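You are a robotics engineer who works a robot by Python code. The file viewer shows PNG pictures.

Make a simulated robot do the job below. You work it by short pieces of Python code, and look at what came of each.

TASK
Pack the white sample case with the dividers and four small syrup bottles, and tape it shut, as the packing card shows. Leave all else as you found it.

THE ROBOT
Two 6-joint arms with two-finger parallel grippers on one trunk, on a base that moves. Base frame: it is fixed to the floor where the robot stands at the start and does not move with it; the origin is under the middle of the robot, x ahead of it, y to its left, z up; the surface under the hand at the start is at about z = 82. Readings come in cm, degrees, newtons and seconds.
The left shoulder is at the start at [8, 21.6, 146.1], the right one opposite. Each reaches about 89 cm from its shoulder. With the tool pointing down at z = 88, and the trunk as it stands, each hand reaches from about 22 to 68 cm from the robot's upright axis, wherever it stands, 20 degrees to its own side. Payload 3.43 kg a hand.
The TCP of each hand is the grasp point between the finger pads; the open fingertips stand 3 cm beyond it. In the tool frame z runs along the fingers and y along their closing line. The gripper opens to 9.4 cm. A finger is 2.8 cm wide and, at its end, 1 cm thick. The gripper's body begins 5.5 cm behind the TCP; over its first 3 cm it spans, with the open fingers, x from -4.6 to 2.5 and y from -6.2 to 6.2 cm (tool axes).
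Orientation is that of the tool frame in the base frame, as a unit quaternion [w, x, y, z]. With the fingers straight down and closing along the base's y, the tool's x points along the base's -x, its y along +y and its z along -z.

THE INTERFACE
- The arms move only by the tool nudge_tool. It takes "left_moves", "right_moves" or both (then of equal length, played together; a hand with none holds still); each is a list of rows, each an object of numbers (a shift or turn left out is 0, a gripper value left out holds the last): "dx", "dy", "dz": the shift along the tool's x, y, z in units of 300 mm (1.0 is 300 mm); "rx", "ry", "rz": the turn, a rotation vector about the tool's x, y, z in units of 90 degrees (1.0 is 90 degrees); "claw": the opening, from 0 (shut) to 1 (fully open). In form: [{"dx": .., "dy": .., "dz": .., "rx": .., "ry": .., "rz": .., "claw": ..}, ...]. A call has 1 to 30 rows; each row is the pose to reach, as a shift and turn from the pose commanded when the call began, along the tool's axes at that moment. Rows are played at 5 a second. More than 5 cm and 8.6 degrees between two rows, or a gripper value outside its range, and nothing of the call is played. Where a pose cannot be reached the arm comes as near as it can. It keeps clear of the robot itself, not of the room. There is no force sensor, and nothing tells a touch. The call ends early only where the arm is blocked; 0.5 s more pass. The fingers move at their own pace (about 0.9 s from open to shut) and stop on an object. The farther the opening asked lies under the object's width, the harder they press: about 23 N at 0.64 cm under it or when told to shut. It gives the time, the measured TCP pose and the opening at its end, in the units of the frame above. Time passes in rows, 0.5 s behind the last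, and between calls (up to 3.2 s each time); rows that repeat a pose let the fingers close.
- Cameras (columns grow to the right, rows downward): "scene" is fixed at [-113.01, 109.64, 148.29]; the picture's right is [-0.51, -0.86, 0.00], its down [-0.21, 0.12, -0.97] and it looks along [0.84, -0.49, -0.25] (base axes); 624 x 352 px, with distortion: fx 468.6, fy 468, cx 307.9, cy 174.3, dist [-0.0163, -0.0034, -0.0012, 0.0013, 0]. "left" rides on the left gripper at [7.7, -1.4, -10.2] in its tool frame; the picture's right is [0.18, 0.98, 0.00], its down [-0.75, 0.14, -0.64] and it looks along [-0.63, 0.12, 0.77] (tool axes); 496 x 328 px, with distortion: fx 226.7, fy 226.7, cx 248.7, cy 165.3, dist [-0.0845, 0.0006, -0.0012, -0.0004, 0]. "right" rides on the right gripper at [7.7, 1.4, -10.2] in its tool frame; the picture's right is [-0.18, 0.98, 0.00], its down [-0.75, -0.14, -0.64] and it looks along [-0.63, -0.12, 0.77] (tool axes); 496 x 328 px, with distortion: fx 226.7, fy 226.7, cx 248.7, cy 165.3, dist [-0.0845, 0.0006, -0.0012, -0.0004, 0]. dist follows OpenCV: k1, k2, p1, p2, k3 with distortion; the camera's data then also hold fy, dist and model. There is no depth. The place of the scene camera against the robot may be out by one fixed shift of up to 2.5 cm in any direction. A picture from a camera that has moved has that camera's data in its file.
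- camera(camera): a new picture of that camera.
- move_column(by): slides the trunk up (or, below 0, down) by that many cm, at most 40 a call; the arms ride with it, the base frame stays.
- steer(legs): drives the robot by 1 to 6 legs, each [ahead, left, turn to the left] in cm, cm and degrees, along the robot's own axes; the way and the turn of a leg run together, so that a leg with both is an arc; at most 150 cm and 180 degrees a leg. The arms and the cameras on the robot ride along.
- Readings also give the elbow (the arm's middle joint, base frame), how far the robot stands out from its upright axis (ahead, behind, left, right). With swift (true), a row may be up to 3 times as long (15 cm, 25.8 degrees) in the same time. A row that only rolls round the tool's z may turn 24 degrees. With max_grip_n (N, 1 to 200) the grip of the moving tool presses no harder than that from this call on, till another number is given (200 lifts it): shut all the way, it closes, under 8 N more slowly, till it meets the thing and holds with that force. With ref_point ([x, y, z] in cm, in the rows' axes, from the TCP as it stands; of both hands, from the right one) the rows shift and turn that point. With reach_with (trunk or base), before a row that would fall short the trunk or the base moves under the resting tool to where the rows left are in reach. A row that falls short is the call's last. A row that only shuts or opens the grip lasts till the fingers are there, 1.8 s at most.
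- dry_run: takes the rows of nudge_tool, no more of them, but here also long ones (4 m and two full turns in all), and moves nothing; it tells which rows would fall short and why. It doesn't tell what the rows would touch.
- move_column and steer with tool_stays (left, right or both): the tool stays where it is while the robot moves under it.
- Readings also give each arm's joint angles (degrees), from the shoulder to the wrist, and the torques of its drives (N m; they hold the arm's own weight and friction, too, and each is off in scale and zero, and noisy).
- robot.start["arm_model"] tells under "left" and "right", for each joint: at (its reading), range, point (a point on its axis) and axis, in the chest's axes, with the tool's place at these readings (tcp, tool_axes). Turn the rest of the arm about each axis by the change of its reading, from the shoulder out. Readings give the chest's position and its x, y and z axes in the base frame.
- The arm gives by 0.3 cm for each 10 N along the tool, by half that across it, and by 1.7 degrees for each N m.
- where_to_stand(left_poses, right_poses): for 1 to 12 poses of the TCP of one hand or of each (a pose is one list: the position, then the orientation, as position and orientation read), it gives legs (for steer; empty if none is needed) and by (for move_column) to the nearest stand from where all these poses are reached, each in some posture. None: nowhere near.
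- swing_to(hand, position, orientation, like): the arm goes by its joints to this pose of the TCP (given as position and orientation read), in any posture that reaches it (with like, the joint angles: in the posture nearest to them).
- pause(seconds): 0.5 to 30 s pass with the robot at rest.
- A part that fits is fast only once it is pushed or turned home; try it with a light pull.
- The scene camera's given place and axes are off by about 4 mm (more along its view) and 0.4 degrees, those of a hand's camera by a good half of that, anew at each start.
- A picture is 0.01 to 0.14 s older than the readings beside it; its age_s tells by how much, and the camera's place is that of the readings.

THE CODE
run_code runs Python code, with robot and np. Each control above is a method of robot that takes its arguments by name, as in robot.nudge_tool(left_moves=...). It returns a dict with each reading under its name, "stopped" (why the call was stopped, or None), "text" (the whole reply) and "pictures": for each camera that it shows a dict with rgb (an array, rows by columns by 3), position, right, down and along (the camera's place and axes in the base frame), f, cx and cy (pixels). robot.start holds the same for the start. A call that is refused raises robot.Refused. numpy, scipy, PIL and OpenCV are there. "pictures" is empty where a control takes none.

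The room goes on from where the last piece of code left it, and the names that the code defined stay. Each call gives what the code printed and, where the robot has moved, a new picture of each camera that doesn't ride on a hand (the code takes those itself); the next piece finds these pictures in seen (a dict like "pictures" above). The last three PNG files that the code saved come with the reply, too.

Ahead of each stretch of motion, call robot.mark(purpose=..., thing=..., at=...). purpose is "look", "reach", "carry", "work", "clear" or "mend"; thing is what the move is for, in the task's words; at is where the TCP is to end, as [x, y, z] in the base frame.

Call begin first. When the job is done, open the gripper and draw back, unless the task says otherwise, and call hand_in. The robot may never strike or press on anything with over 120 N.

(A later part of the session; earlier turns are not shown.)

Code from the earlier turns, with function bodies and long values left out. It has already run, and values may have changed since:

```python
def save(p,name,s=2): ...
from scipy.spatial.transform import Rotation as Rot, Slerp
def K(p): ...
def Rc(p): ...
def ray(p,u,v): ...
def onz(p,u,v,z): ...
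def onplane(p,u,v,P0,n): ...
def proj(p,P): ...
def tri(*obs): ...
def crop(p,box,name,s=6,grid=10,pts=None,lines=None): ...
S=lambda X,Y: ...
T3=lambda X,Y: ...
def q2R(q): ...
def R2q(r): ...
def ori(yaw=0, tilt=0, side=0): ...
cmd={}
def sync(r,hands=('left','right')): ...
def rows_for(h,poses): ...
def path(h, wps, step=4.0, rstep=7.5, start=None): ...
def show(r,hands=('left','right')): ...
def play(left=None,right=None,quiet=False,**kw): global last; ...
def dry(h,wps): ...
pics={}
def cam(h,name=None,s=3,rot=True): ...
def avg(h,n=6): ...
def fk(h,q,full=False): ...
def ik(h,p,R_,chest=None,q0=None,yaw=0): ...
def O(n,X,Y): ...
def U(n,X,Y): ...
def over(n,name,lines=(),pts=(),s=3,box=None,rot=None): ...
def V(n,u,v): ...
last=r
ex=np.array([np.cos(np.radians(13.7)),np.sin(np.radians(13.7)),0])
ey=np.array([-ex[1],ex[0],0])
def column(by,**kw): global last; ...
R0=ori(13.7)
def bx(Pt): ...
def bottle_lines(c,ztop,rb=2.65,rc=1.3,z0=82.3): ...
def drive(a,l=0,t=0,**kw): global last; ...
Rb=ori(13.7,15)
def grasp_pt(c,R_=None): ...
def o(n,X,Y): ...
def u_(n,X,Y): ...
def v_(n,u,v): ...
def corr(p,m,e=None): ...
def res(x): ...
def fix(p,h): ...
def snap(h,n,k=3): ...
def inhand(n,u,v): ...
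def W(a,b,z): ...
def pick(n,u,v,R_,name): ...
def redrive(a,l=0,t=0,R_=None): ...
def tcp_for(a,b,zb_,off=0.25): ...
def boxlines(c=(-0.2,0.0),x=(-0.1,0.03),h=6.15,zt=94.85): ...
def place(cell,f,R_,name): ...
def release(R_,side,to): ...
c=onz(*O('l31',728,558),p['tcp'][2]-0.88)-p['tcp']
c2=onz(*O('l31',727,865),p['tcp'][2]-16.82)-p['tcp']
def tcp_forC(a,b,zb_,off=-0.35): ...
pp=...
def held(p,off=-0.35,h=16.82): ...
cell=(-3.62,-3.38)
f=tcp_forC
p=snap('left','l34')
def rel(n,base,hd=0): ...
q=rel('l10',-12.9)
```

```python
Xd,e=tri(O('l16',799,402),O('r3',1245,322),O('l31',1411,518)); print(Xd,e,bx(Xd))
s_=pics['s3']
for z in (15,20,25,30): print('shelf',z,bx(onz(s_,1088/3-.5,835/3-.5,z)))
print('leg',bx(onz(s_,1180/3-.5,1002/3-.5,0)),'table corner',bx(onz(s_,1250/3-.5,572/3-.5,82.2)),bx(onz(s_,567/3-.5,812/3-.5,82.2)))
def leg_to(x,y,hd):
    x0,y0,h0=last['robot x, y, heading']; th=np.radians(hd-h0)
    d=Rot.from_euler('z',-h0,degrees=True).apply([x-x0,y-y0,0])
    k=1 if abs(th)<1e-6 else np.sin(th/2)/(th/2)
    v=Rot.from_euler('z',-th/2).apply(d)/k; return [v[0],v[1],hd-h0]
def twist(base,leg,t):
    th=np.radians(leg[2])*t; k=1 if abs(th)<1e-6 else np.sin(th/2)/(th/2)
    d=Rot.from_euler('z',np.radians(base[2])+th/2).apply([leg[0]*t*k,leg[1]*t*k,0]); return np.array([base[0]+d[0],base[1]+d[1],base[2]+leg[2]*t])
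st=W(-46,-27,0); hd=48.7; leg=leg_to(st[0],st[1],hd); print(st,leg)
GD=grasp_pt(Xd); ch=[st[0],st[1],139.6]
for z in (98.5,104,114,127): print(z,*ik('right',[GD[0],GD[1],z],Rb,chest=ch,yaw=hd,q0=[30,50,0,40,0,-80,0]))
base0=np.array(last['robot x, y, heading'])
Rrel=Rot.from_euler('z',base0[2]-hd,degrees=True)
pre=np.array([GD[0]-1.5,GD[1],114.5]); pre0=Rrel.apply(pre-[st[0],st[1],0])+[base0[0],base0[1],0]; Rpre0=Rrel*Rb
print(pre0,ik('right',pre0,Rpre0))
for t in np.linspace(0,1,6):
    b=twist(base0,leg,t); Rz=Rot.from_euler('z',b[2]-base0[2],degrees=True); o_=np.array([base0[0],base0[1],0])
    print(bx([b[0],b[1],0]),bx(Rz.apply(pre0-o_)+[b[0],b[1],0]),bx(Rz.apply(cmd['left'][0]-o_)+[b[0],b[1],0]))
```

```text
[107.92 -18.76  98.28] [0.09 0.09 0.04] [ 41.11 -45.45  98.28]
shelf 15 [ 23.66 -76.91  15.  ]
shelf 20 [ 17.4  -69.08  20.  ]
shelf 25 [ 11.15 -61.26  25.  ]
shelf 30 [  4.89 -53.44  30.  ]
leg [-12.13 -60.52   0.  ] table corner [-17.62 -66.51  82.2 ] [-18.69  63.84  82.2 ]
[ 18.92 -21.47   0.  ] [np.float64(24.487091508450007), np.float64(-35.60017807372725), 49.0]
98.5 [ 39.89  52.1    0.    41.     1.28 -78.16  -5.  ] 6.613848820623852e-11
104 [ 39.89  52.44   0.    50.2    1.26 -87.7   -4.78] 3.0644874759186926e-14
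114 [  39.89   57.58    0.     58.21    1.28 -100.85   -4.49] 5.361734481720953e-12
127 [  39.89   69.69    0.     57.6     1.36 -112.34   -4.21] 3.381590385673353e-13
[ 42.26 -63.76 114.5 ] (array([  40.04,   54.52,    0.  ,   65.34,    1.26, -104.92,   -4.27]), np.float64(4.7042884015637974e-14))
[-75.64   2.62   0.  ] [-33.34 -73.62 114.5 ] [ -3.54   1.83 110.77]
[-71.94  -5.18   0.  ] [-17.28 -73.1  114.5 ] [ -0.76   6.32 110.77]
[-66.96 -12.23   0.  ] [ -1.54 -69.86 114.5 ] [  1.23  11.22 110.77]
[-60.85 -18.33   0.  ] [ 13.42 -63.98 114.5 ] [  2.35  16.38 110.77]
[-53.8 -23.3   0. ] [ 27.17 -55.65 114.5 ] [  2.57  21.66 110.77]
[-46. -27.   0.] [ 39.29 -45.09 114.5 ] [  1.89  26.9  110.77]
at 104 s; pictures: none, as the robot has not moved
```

```python
sync(last,['right'])
robot.mark(purpose='reach',thing='fourth small syrup bottle',at=GD.tolist())
pp=path('right',[([46,-38,108],Rot.from_euler('z',-25,degrees=True)*ori(5,12),0.55),(pre0,Rpre0,0.55)],step=4.6)
print([round(float(ik('right',p_,R_)[1]),2) for p_,R_,c in pp])
r=play(right=pp)
r=drive(*leg); sync(r)
p=snap('right','r6')
over('r6','a.png',bottle_lines(Xd,98.14,rc=1.35),box=(150,150,350,328),s=6)
```

```text
[0.0, 0.0, 0.0, 0.0, 0.0, 0.0, 0.0, 0.0, 0.0, 0.0, 0.0, 0.0]
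t 108.1 stopped None
right [42.03, -64.02, 114.71] gap 5.23 err [-0.23 -0.26  0.21] [-0.17 -0.03 -0.09] 
   q [39.5, 54.6, 0.0, 65.5, 1.1, -105.0, -4.4] tq [-0.92, 22.94, -0.96, 7.32, -0.3, 0.35, 0.14]
base [18.51, -21.8, 47.3] chest [18.72, -21.65, 139.64] None
t 111.8 stopped None
left [53.44, 41.5, 110.53] gap 5.23 err [0. 0. 0.] [-0.16  0.04  0.45] 
   q [-3.9, 54.6, 0.0, 59.0, 0.1, -113.8, 18.2] tq [0.75, 28.36, -0.79, 7.21, -0.33, -0.27, -0.18]
right [105.64, -20.93, 114.58] gap 5.23 err [0. 0. 0.] [-0.19  0.06  0.54] 
   q [39.5, 54.6, 0.0, 65.5, 1.1, -105.0, -4.4] tq [-1.28, 23.44, -0.72, 6.98, -0.35, 0.43, 0.15]
at 112 s; pictures: scene, r6.png, a.png
```

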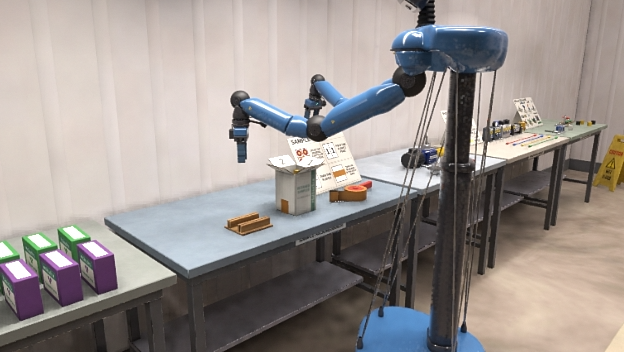

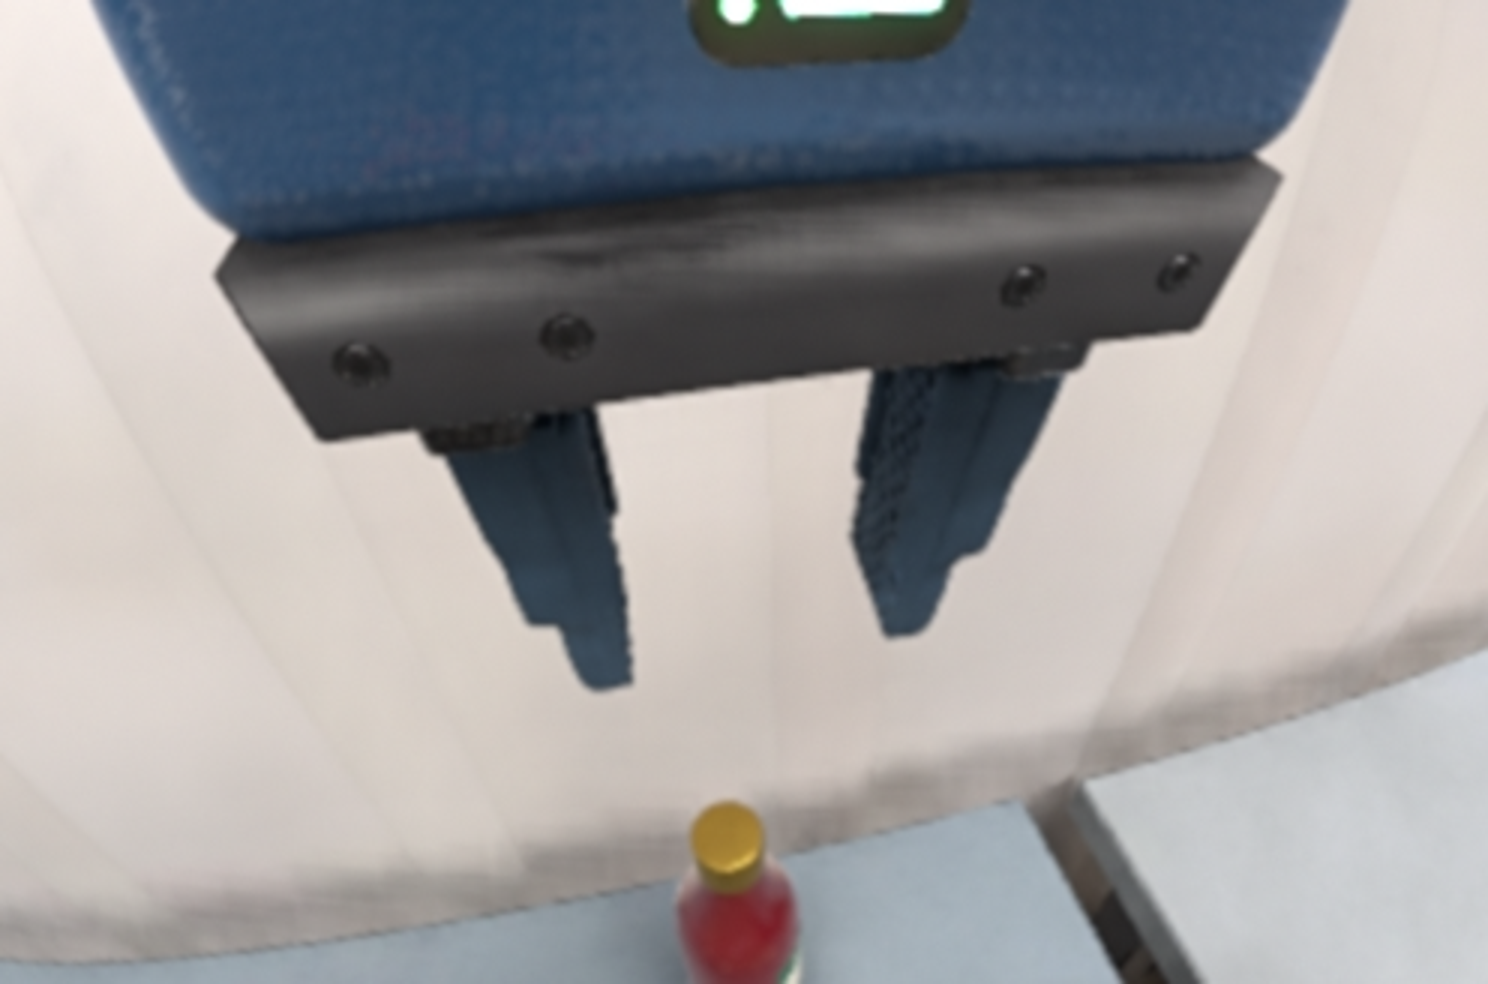

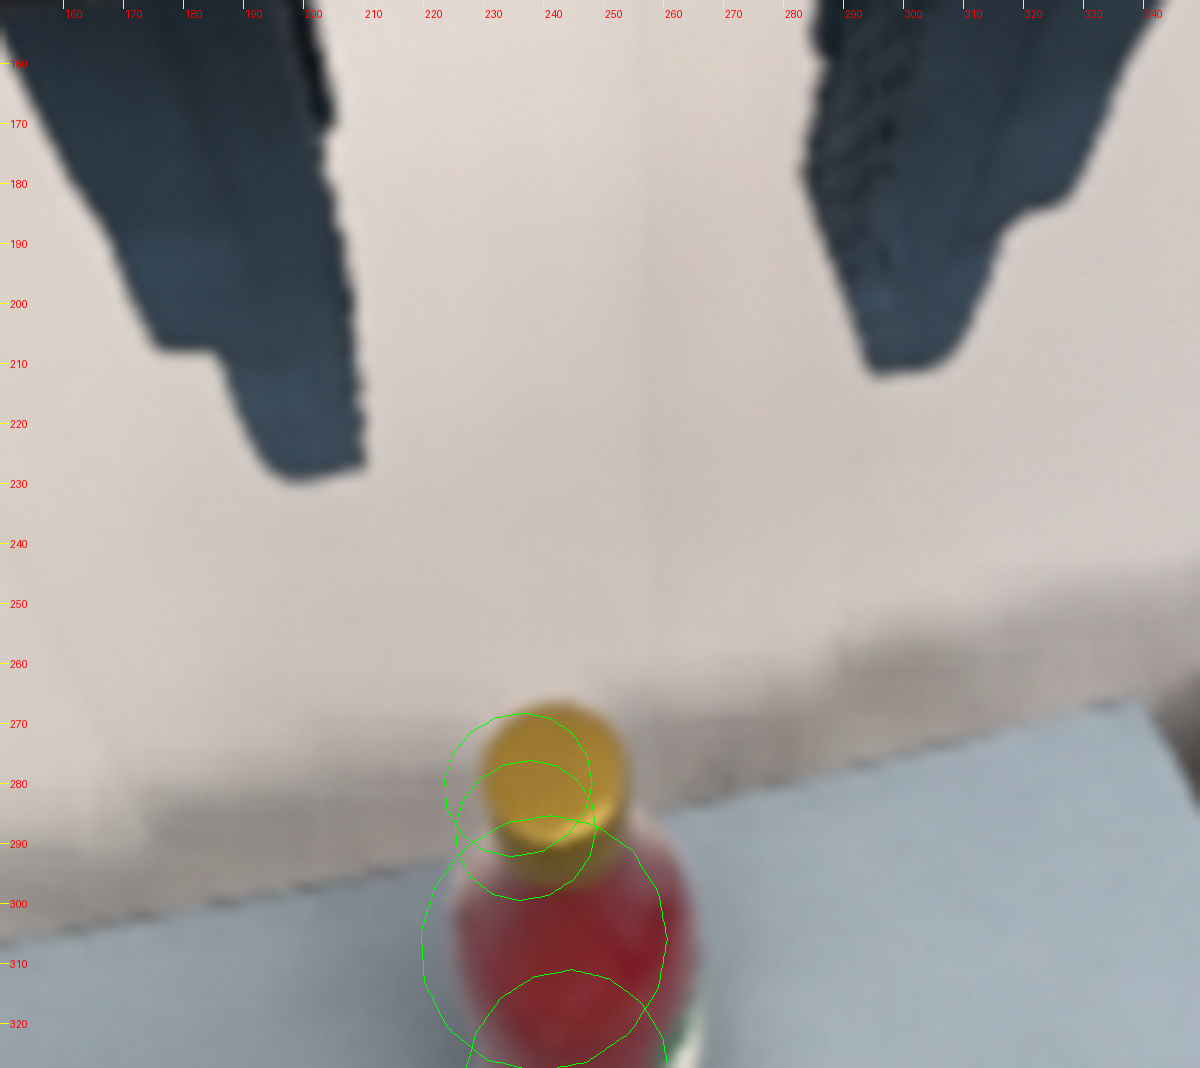

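```python
_ik=ik
def ik(h,p,R_,chest=None,q0=None,yaw=None): return _ik(h,p,R_,chest,q0,last['robot x, y, heading'][2] if yaw is None else yaw)
c=onz(*V('r6',242,278.3),98.14); GD=grasp_pt(c); print(c,ik('right',GD,Rb))
r=play(right=path('right',[(GD+[0,0,5],Rb,0.55,3)]))
p=snap('right','r7')
over('r7','a.png',bottle_lines(c,98.14,rc=1.35)[32:],box=(180,150,320,300),s=7)
```

```text
[108.11 -19.43  98.14] (array([ 38.54,  54.21,   0.  ,  36.84,   1.31, -76.12,  -5.09]), np.float64(2.500235181816638e-10))
t 113.1 stopped None
right [107.67, -19.37, 103.58] gap 5.23 err [-0.09  0.14  0.03] [ 0.06 -0.04 -0.02] 
   q [38.6, 54.0, 0.0, 46.3, 1.4, -85.2, -4.8] tq [-1.28, 23.59, -0.61, 7.74, -0.24, 0.34, 0.13]
at 113 s; pictures: scene, r7.png, a.png
```

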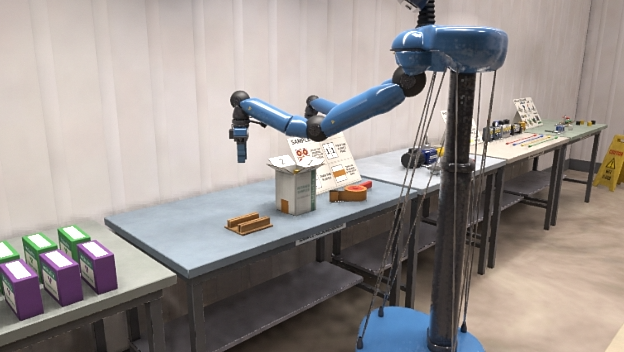

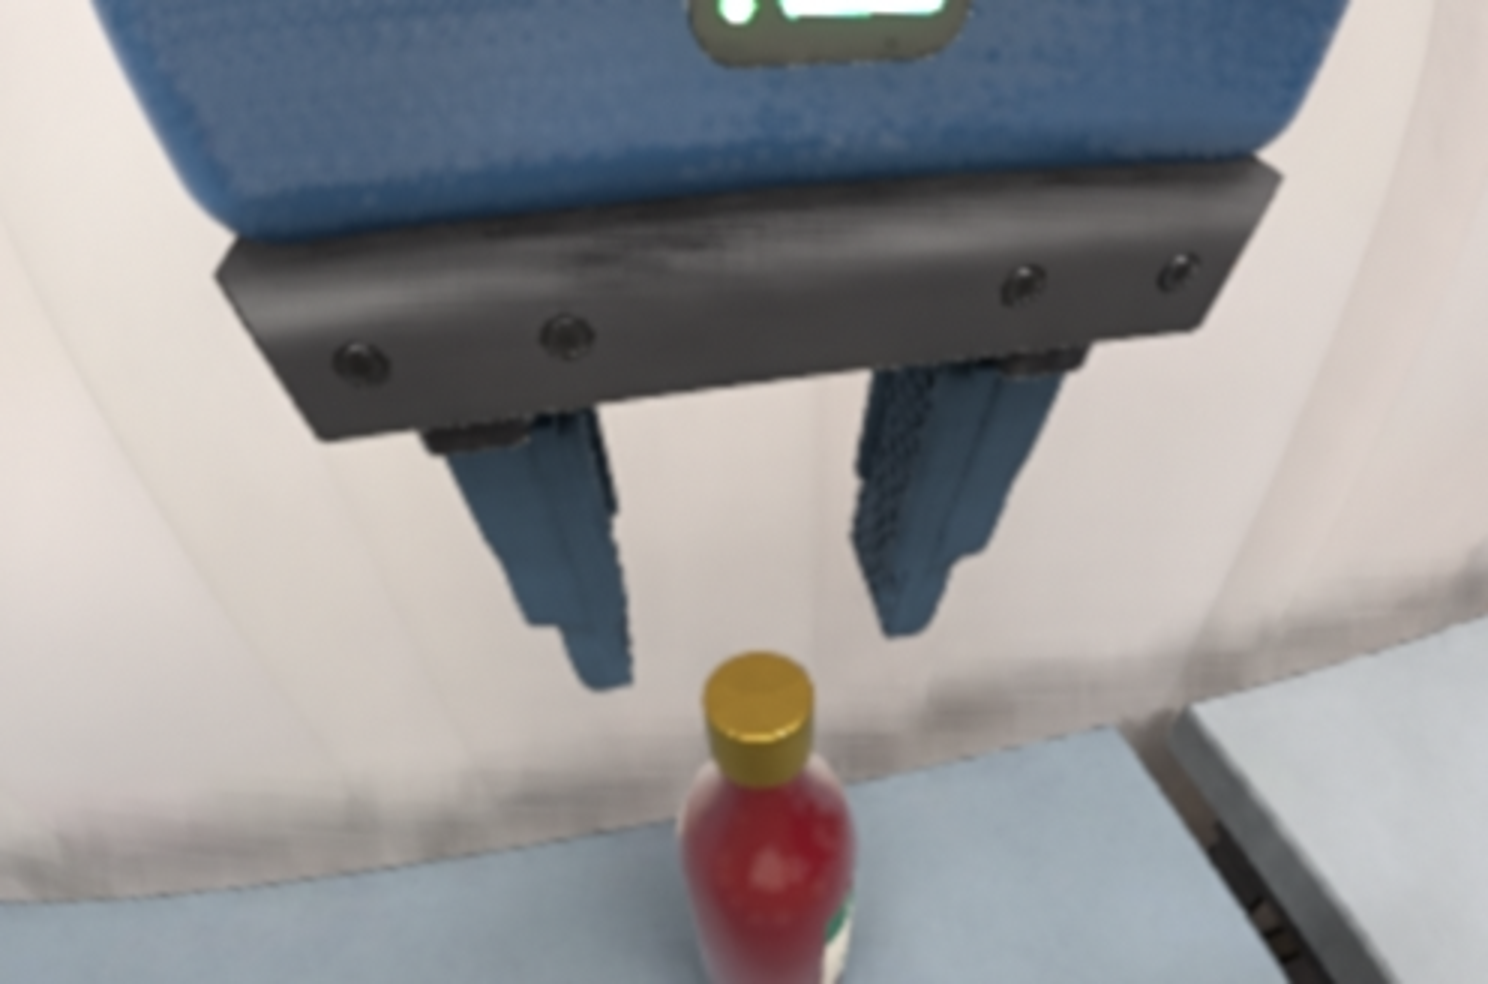

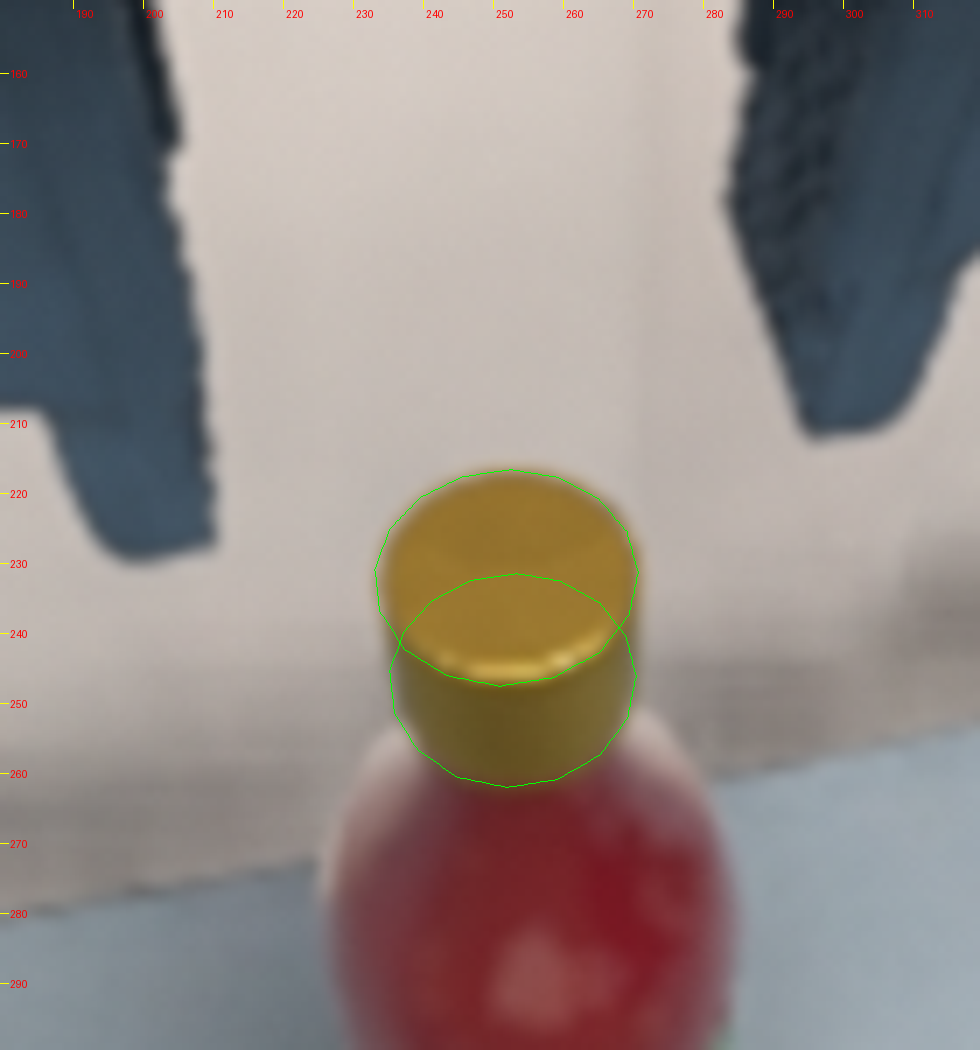

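```python
p=pics['r7']
def totool(p):
    q=dict(p); Ri=p['Rt'].inv(); q['position']=Ri.apply(p['position']-p['tcp'])
    for k in ('right','down','along'): q[k]=Ri.apply(p[k])
    return q
tq=totool(p); a=onz(tq,495-210,327-227.5,3); b=onz(tq,495-295,327-212,3); print(a,b,(a+b)/2)
tl=totool(pics['l23']); print(onz(tl,495-200.5,327-206.5,3),onz(tl,495-282.8,327-221.5,3))
c=onz(*V('r7',252.3,232),98.14); err=p['tcp']-cmd['right'][0]; err[2]=0
GD=grasp_pt(c-err)-(a+b)[1]/2*ey+[0,0,.15]; print(GD)
r=play(right=path('right',[(GD+[0,0,3],Rb,0.5,2),(GD,Rb,0.5,1.5)])+[(GD,Rb,0.0)])
snap('right','r8')
robot.mark(purpose='carry',thing='fourth small syrup bottle',at=W(-3.6,3.1,99.6).tolist())
pp=path('right',[(GD+[0,0,2],Rb,None,1),(GD+[0,0,8],Rb,None,3),(GD+[0,0,29],Rb,None,3.6)])
print([round(float(ik('right',p_,R_)[1]),2) for p_,R_,c in pp])
r=play(right=pp); snap('right','r9');
```

```text
[1.27 2.55 3.  ] [ 1.26 -2.92  3.  ] [ 1.26 -0.19  3.  ]
[1.09 2.64 3.  ] [ 1.15 -2.7   3.  ]
[107.73 -19.51  98.7 ]
t 114.9 stopped None
right [107.79, -19.37, 98.81] gap 2.64 err [0.06 0.14 0.11] [ 0.06 -0.04 -0.02] 
   q [38.6, 54.3, 0.0, 37.0, 1.4, -76.2, -5.1] tq [-1.24, 22.79, -0.78, 7.56, -0.34, 0.36, 0.18]
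[0.0, 0.0, 0.0, 0.0, 0.0, 0.0, 0.0, 0.0, 0.0, 0.0]
t 117.4 stopped None
right [107.62, -19.51, 127.84] gap 2.64 err [-0.11  0.    0.14] [ 0.05  0.07 -0.02] 
   q [38.7, 71.4, 0.0, 55.2, 1.6, -111.7, -4.3] tq [-0.96, 28.26, -0.75, 8.91, -0.33, 0.82, 0.15]
at 117 s; pictures: scene, r8.png, r9.png
```

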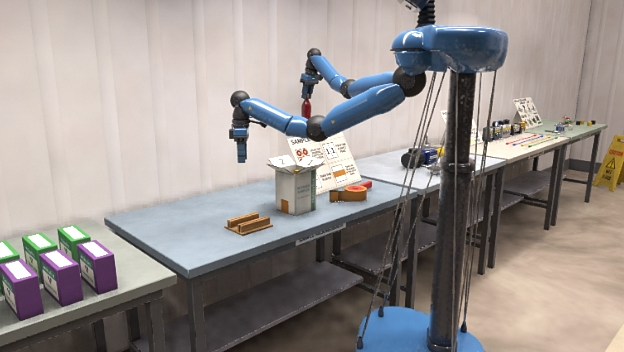

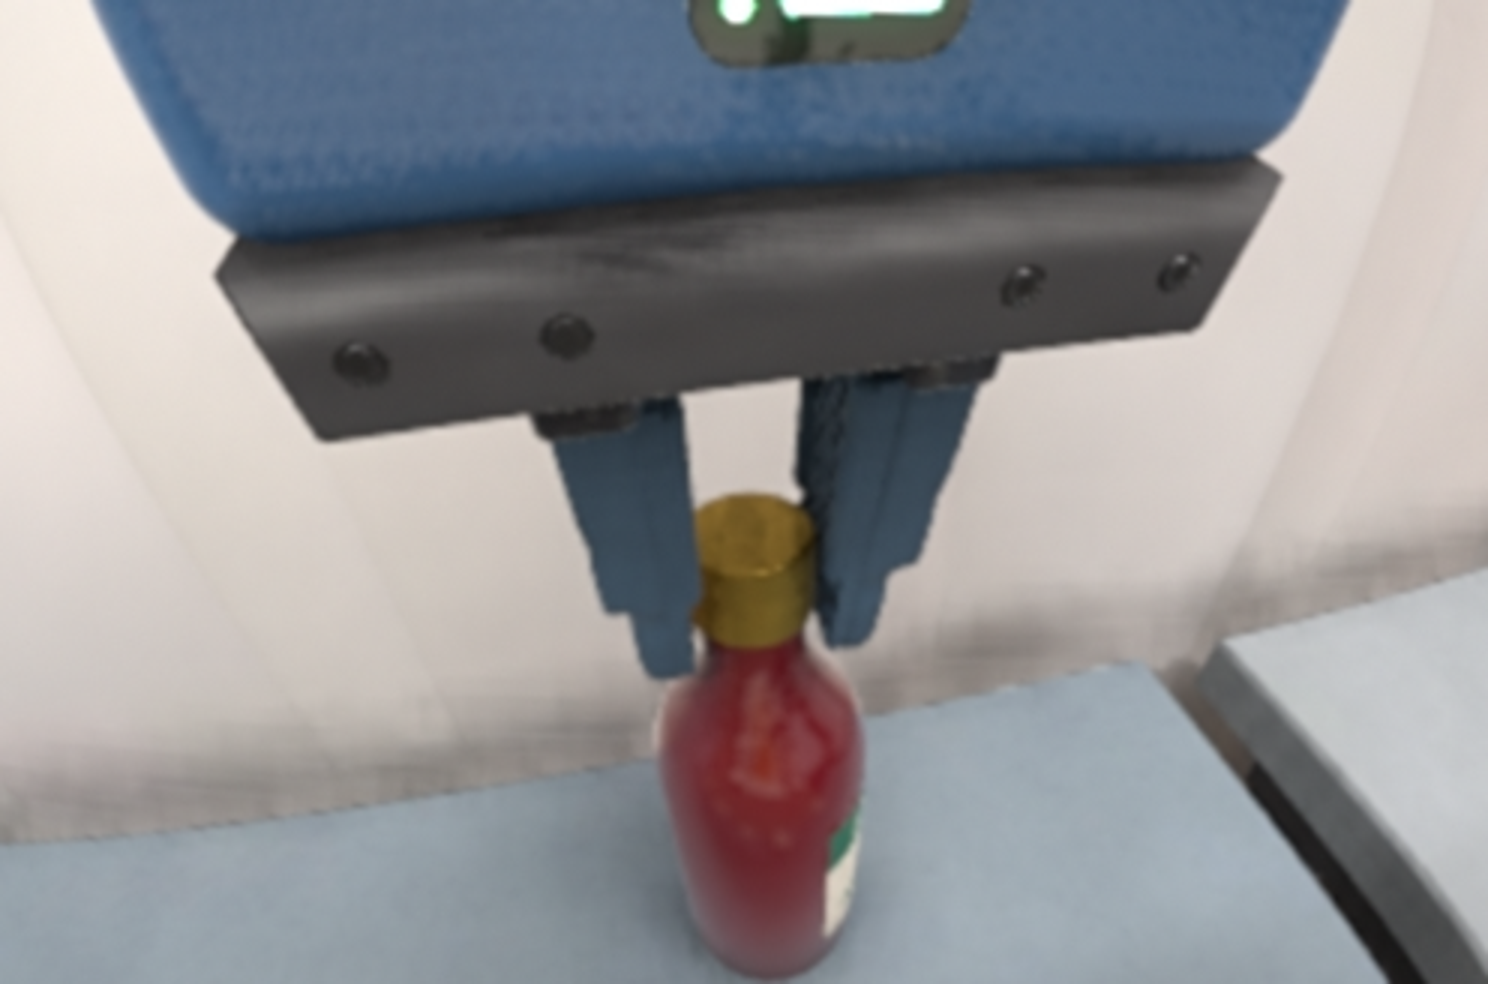

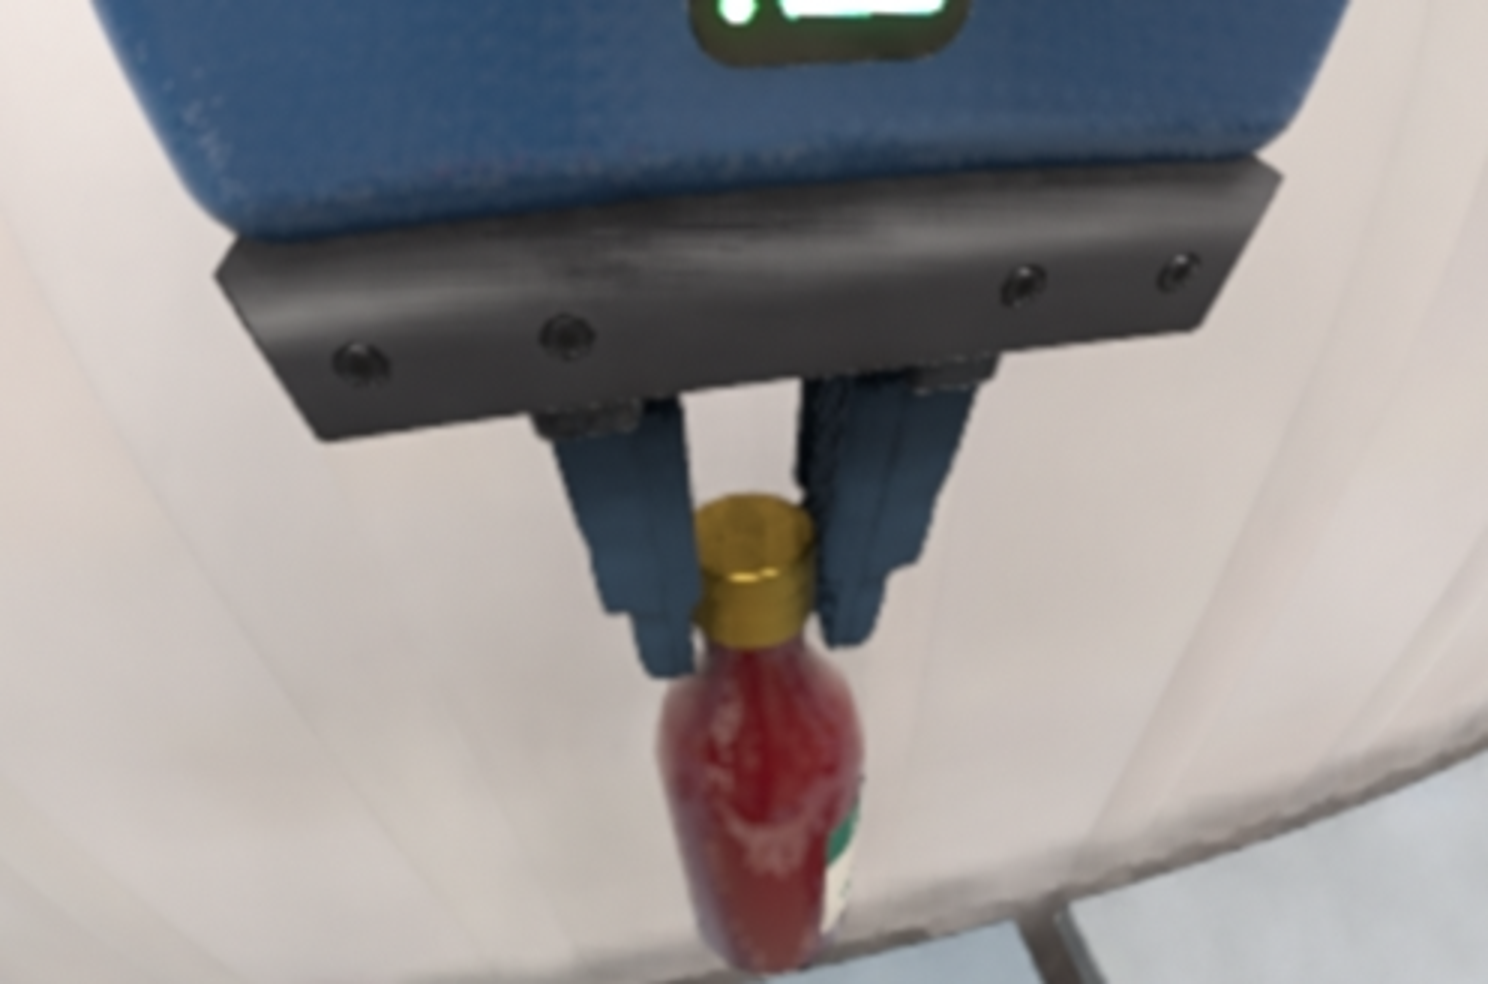

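```python
st=W(-65,-13.4,0); leg=leg_to(st[0],st[1],13.7); print(st,leg)
base0=np.array(last['robot x, y, heading'])
for t in np.linspace(0,1,6):
    b=twist(base0,leg,t); Rz=Rot.from_euler('z',b[2]-base0[2],degrees=True); o_=np.array([base0[0],base0[1],0])
    print(bx([b[0],b[1],0]),bx(Rz.apply(cmd['right'][0]-o_)+[b[0],b[1],0]),bx(Rz.apply(cmd['left'][0]-o_)+[b[0],b[1],0]))
r=drive(*leg); sync(r)
p=snap('left','l35'); 
```

```text
[ -2.76 -12.75   0.  ] [np.float64(-13.922771617675897), np.float64(18.852713932088673), -33.599999999999994]
[-46.49 -27.22   0.  ] [ 40.74 -46.14 127.7 ] [  2.45  26.   110.53]
[-50.79 -25.37   0.  ] [ 33.63 -54.36 127.7 ] [  4.04  21.76 110.53]
[-54.85 -23.03   0.  ] [ 25.6  -61.69 127.7 ] [  5.12  17.37 110.53]
[-58.6  -20.22   0.  ] [ 16.77 -68.04 127.7 ] [  5.68  12.88 110.53]
[-62. -17.   0.] [  7.26 -73.31 127.7 ] [  5.71   8.35 110.53]
[-65.  -13.4   0. ] [ -2.81 -77.42 127.7 ] [  5.21   3.85 110.53]
base [-2.59, -12.87, 13.1] chest [-2.4, -12.6, 139.67] None
t 119.6 stopped None
left [61.87, 20.14, 110.5] gap 5.23 err [0. 0. 0.] [ 0.16  0.13 -0.12] 
   q [-3.9, 54.6, 0.0, 59.0, 0.1, -113.8, 18.2] tq [0.86, 28.54, -0.82, 7.3, -0.31, -0.3, -0.2]
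right [72.36, -60.87, 127.63] gap 2.64 err [0. 0. 0.] [0.14 0.03 0.07] 
   q [38.6, 71.4, 0.0, 55.2, 1.5, -111.7, -4.2] tq [-1.15, 28.96, -0.85, 8.46, -0.35, 0.73, 0.19]
at 120 s; pictures: scene, l35.png
```

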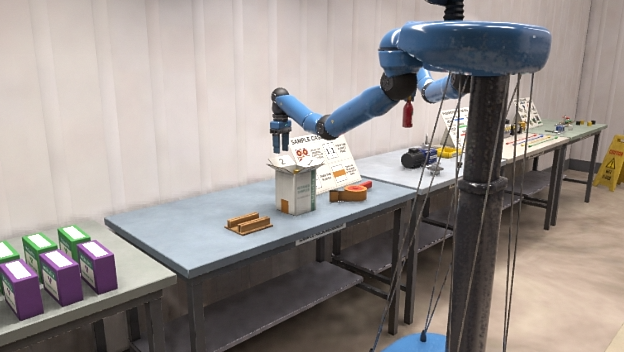

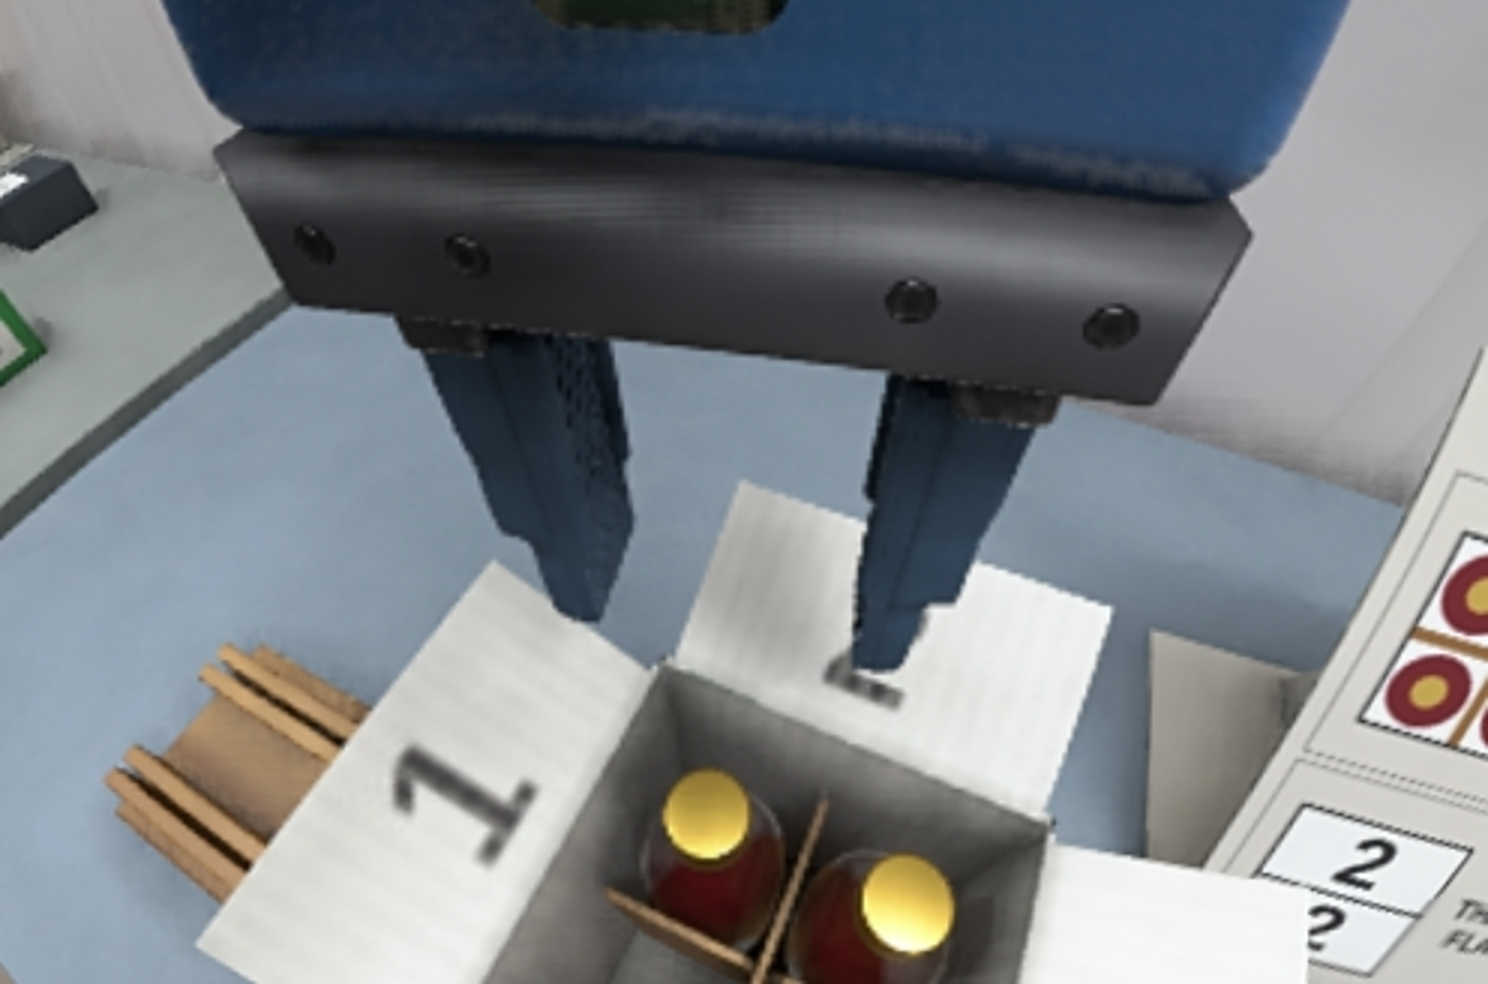

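```python
def feas(h,pp,chest=None,verbose=False):
    q=last[h+'_joint angles']; out=[];qs=[]
    for p_,R_,c in pp:
        q,e=ik(h,p_,R_,chest=chest,q0=q); out.append(round(float(e),2)); qs.append(q)
    qs=np.array(qs); print(h,len(pp),'rows; max err',max(out),'at',int(np.argmax(out)),'max dq',np.abs(np.diff(np.vstack([last[h+'_joint angles'],qs]),axis=0)).max(0),'\n  min',qs.min(0),'\n  max',qs.max(0))
    if verbose: print(np.c_[qs,out])
    return qs
RL45=ori(13.7-90,45)
pL=path('left',[(W(3.5,13,110),ori(-20,16),0.0),(W(0,21,106),RL45,0.0)],rstep=8.3)
sh=np.array([-57,-35.]); wps=[]
for a_,z,yw in ((-20,126.5,-20),(0,125,-5),(20,123.5,0),(33,122,0)):
    q_=sh+66.8*np.array([np.cos(np.radians(a_)),np.sin(np.radians(a_))]); wps.append((W(q_[0],q_[1],z),ori(13.7+yw,15)))
def tcp_forD(a,b,zb_,off=0.33): return W(a-off,b,zb_+16.6)
wps+=[(tcp_forD(-2.3,2.2,102.5),Rb,None,2.5)]
pR=path('right',wps,step=4.2)
feas('left',pL); feas('right',pR);
robot.mark(purpose='carry',thing='fourth small syrup bottle',at=tcp_forD(-3.3,3.1,83).tolist())
```

```text
left 15 rows; max err 0.0 at 0 max dq [ 2.84  3.73  0.    9.64  5.81  0.95 10.39] 
  min [  -2.53   41.29    0.     45.49    0.35 -113.82 -103.67] 
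  max [  26.47   52.09    0.     80.69   43.83 -109.81   10.28]
right 24 rows; max err 0.76 at 8 max dq [3.59 2.18 0.   3.37 0.93 1.59 3.26] 
  min [ -37.82   59.19    0.     58.57   -9.67 -115.     -3.67] 
  max [  35.53   69.6     0.     66.95    1.32 -111.48   32.7 ]
at 120 s; pictures: none, as the robot has not moved
```

```python
wps=[]
for a_,z,yw in ((-26,125,-26),(-10,123,-12),(6,122.3,0),(21,122,0),(33,121.8,0)):
    q_=sh+67.2*np.array([np.cos(np.radians(a_)),np.sin(np.radians(a_))]); wps.append((W(q_[0],q_[1],z),ori(13.7+yw,15)))
wps+=[(tcp_forD(-2.3,2.2,102.5),Rb,None,2.5)]
pR=path('right',wps,step=4.6); feas('right',pR)
r=play(left=pL,right=pR)
p=snap('right','r10'); q=snap('left','l36')
def heldD(p): 
    c=p['tcp']+.33*ex; return bottle_lines(c,0,rb=2.72,rc=1.35,z0=p['tcp'][2]-16.6)[:16]
over('r10','a.png',boxlines()+heldD(p),box=(150,180,400,328),s=6)
```

```text
right 24 rows; max err 0.0 at 0 max dq [4.09 2.47 0.   3.08 1.13 1.22 3.64] 
  min [ -37.82   59.19    0.     58.28   -9.67 -113.91   -3.29] 
  max [  35.39   69.3     0.     65.54    1.17 -110.96   32.7 ]
t 124.9 stopped None
left [51.95, 36.14, 105.98] gap 0.02 err [-0.3   0.08 -0.02] [-0.07  0.07  0.07] 
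   q [26.5, 51.7, 0.0, 45.6, 44.0, -113.5, -103.6] tq [0.83, 27.46, -0.9, 7.51, 0.18, -0.4, -0.19]
right [53.68, 17.28, 119.11] gap 2.64 err [-0.46  0.11  0.01] [0.01 0.19 0.09] 
   q [-37.8, 59.0, 0.0, 65.1, -9.6, -111.9, 32.8] tq [-1.18, 26.79, -0.67, 8.79, -0.66, 0.56, 0.14]
at 125 s; pictures: scene, r10.png, l36.png, a.png
```

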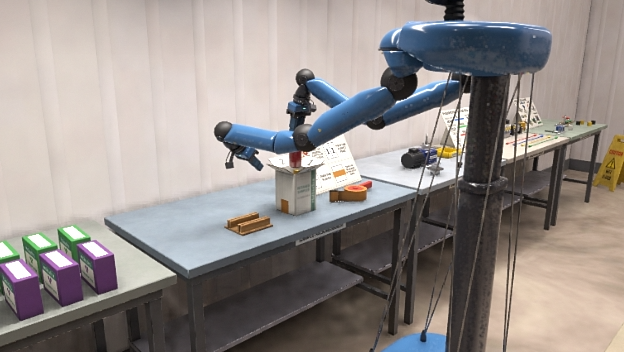

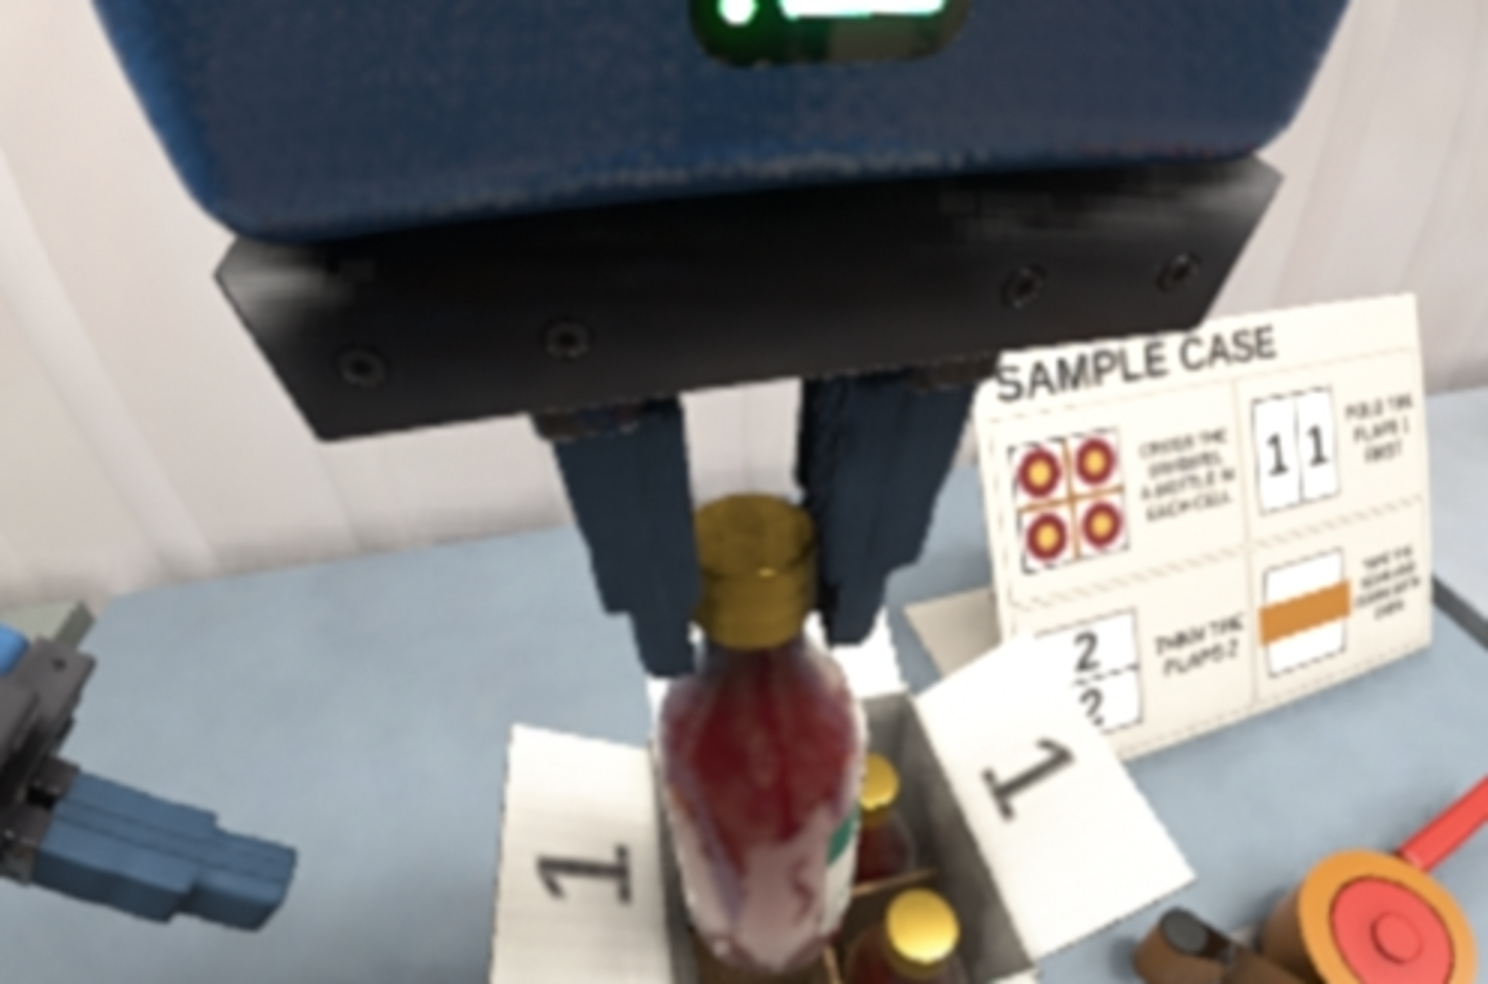

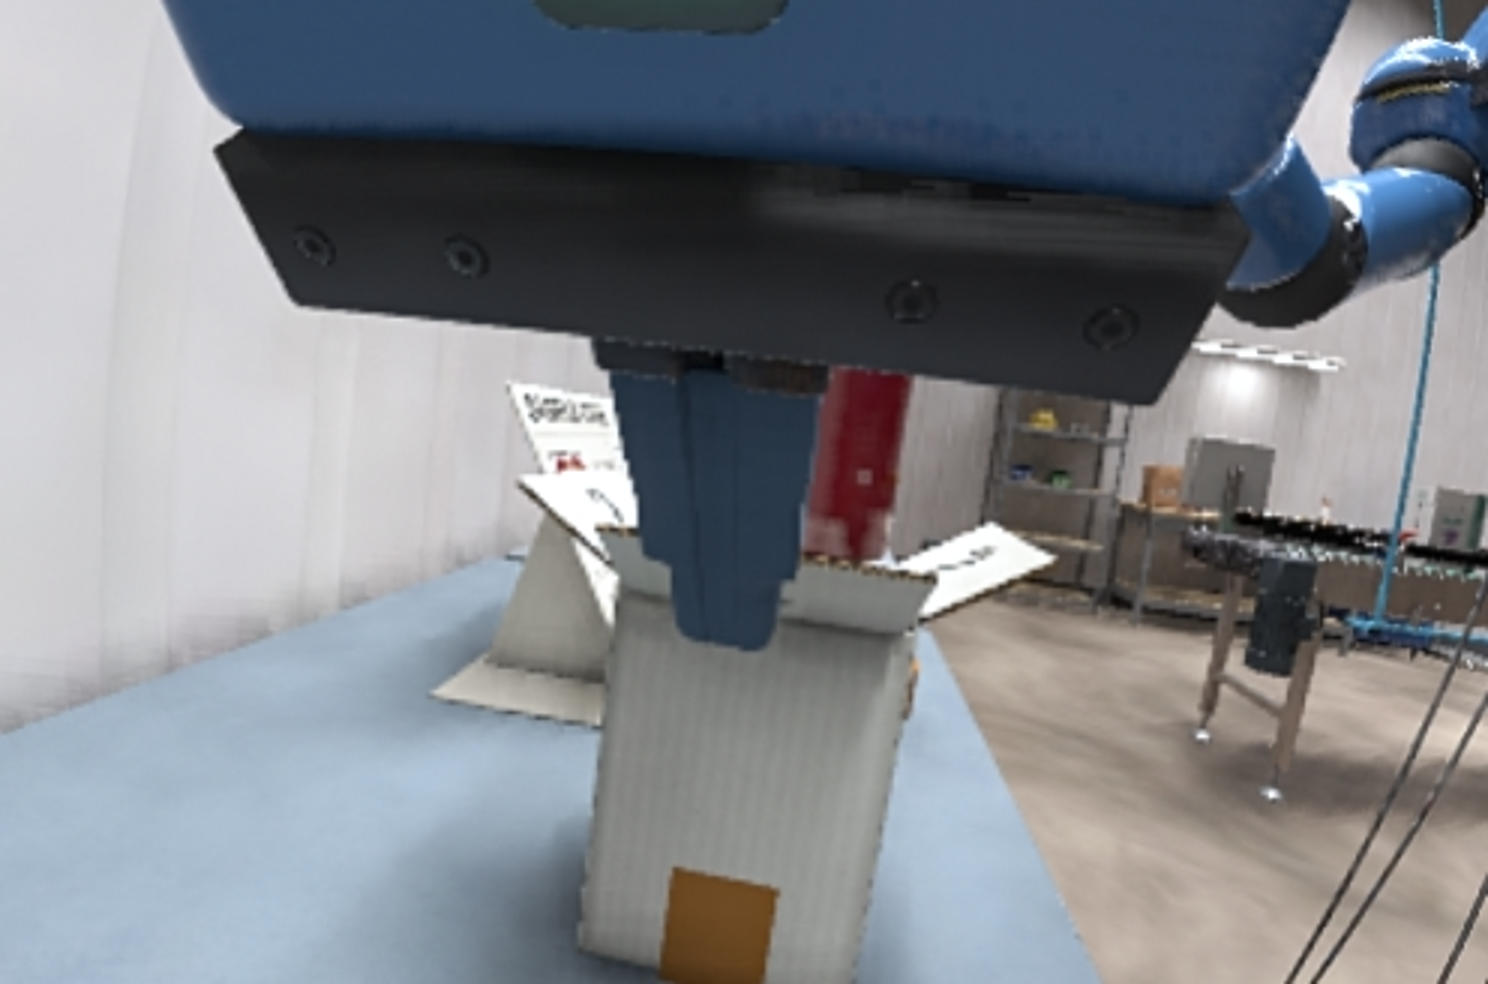

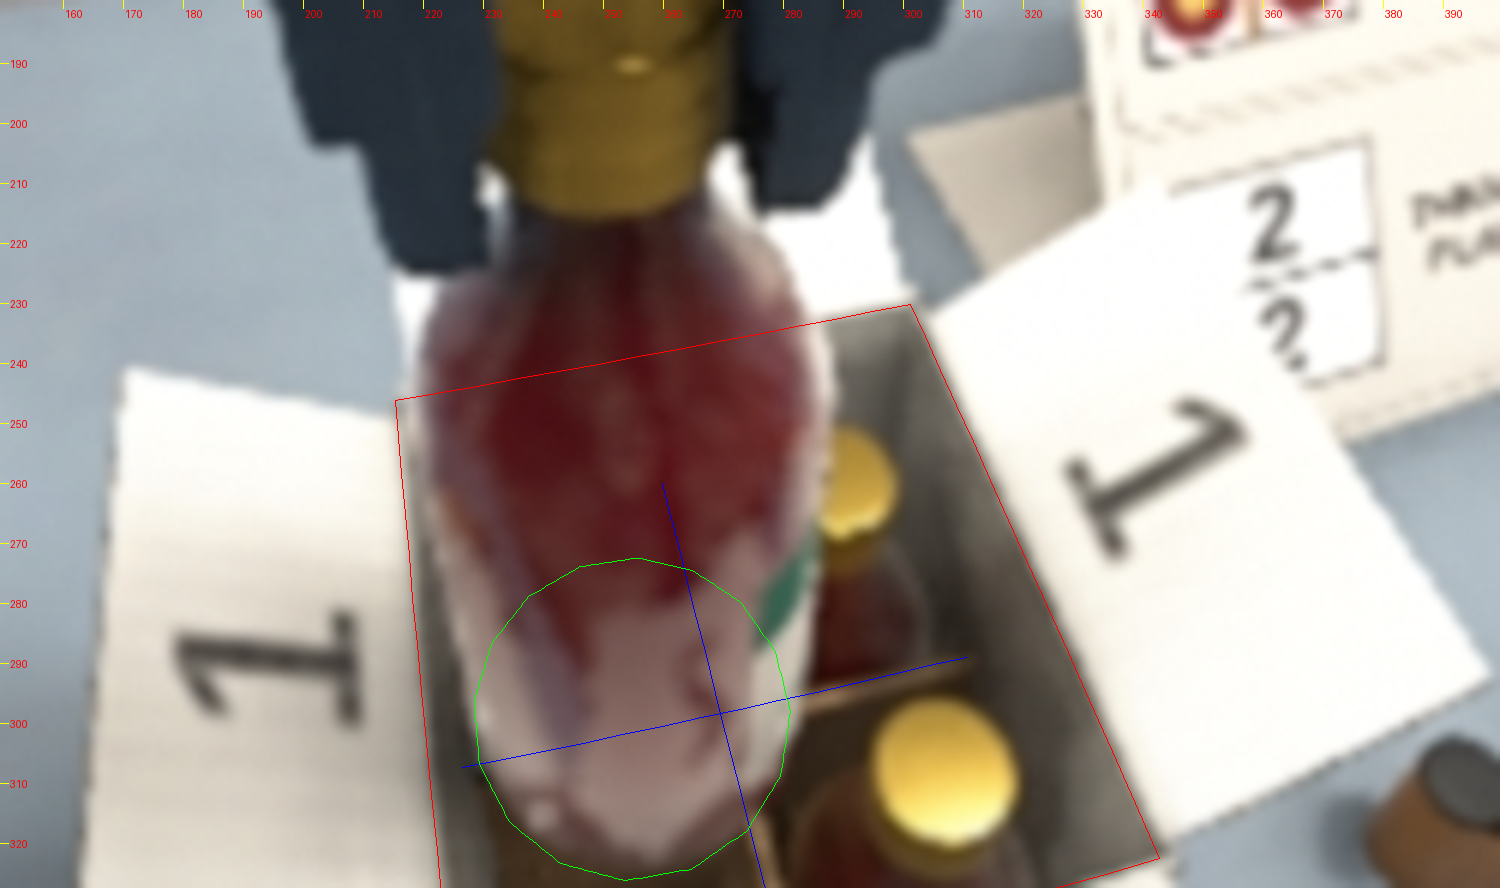

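```python
f=tcp_forD
r=play(right=path('right',[(f(-2.6,2.6,100),Rb,None,1.5),(f(-2.98,2.95,96.3),Rb,None,1.5)]))
p=snap('right','r11')
def heldD(p): 
    c=p['tcp']+.45*ex-.1*ey; print(bx(c)); return bottle_lines(c,0,rb=2.72,rc=1.35,z0=p['tcp'][2]-16.6)[:16]
over('r11','a.png',boxlines()+heldD(p),box=(170,180,380,328),s=7)
```

```text
t 126.8 stopped None
right [53.18, 17.83, 112.97] gap 2.64 err [-0.13  0.09  0.07] [0.01 0.19 0.09] 
   q [-38.5, 54.2, 0.0, 63.2, -9.4, -105.3, 34.5] tq [-1.04, 26.9, -0.89, 9.23, -0.72, 0.51, 0.16]
[ -2.96   2.97 112.97]
at 127 s; pictures: scene, r11.png, a.png
```

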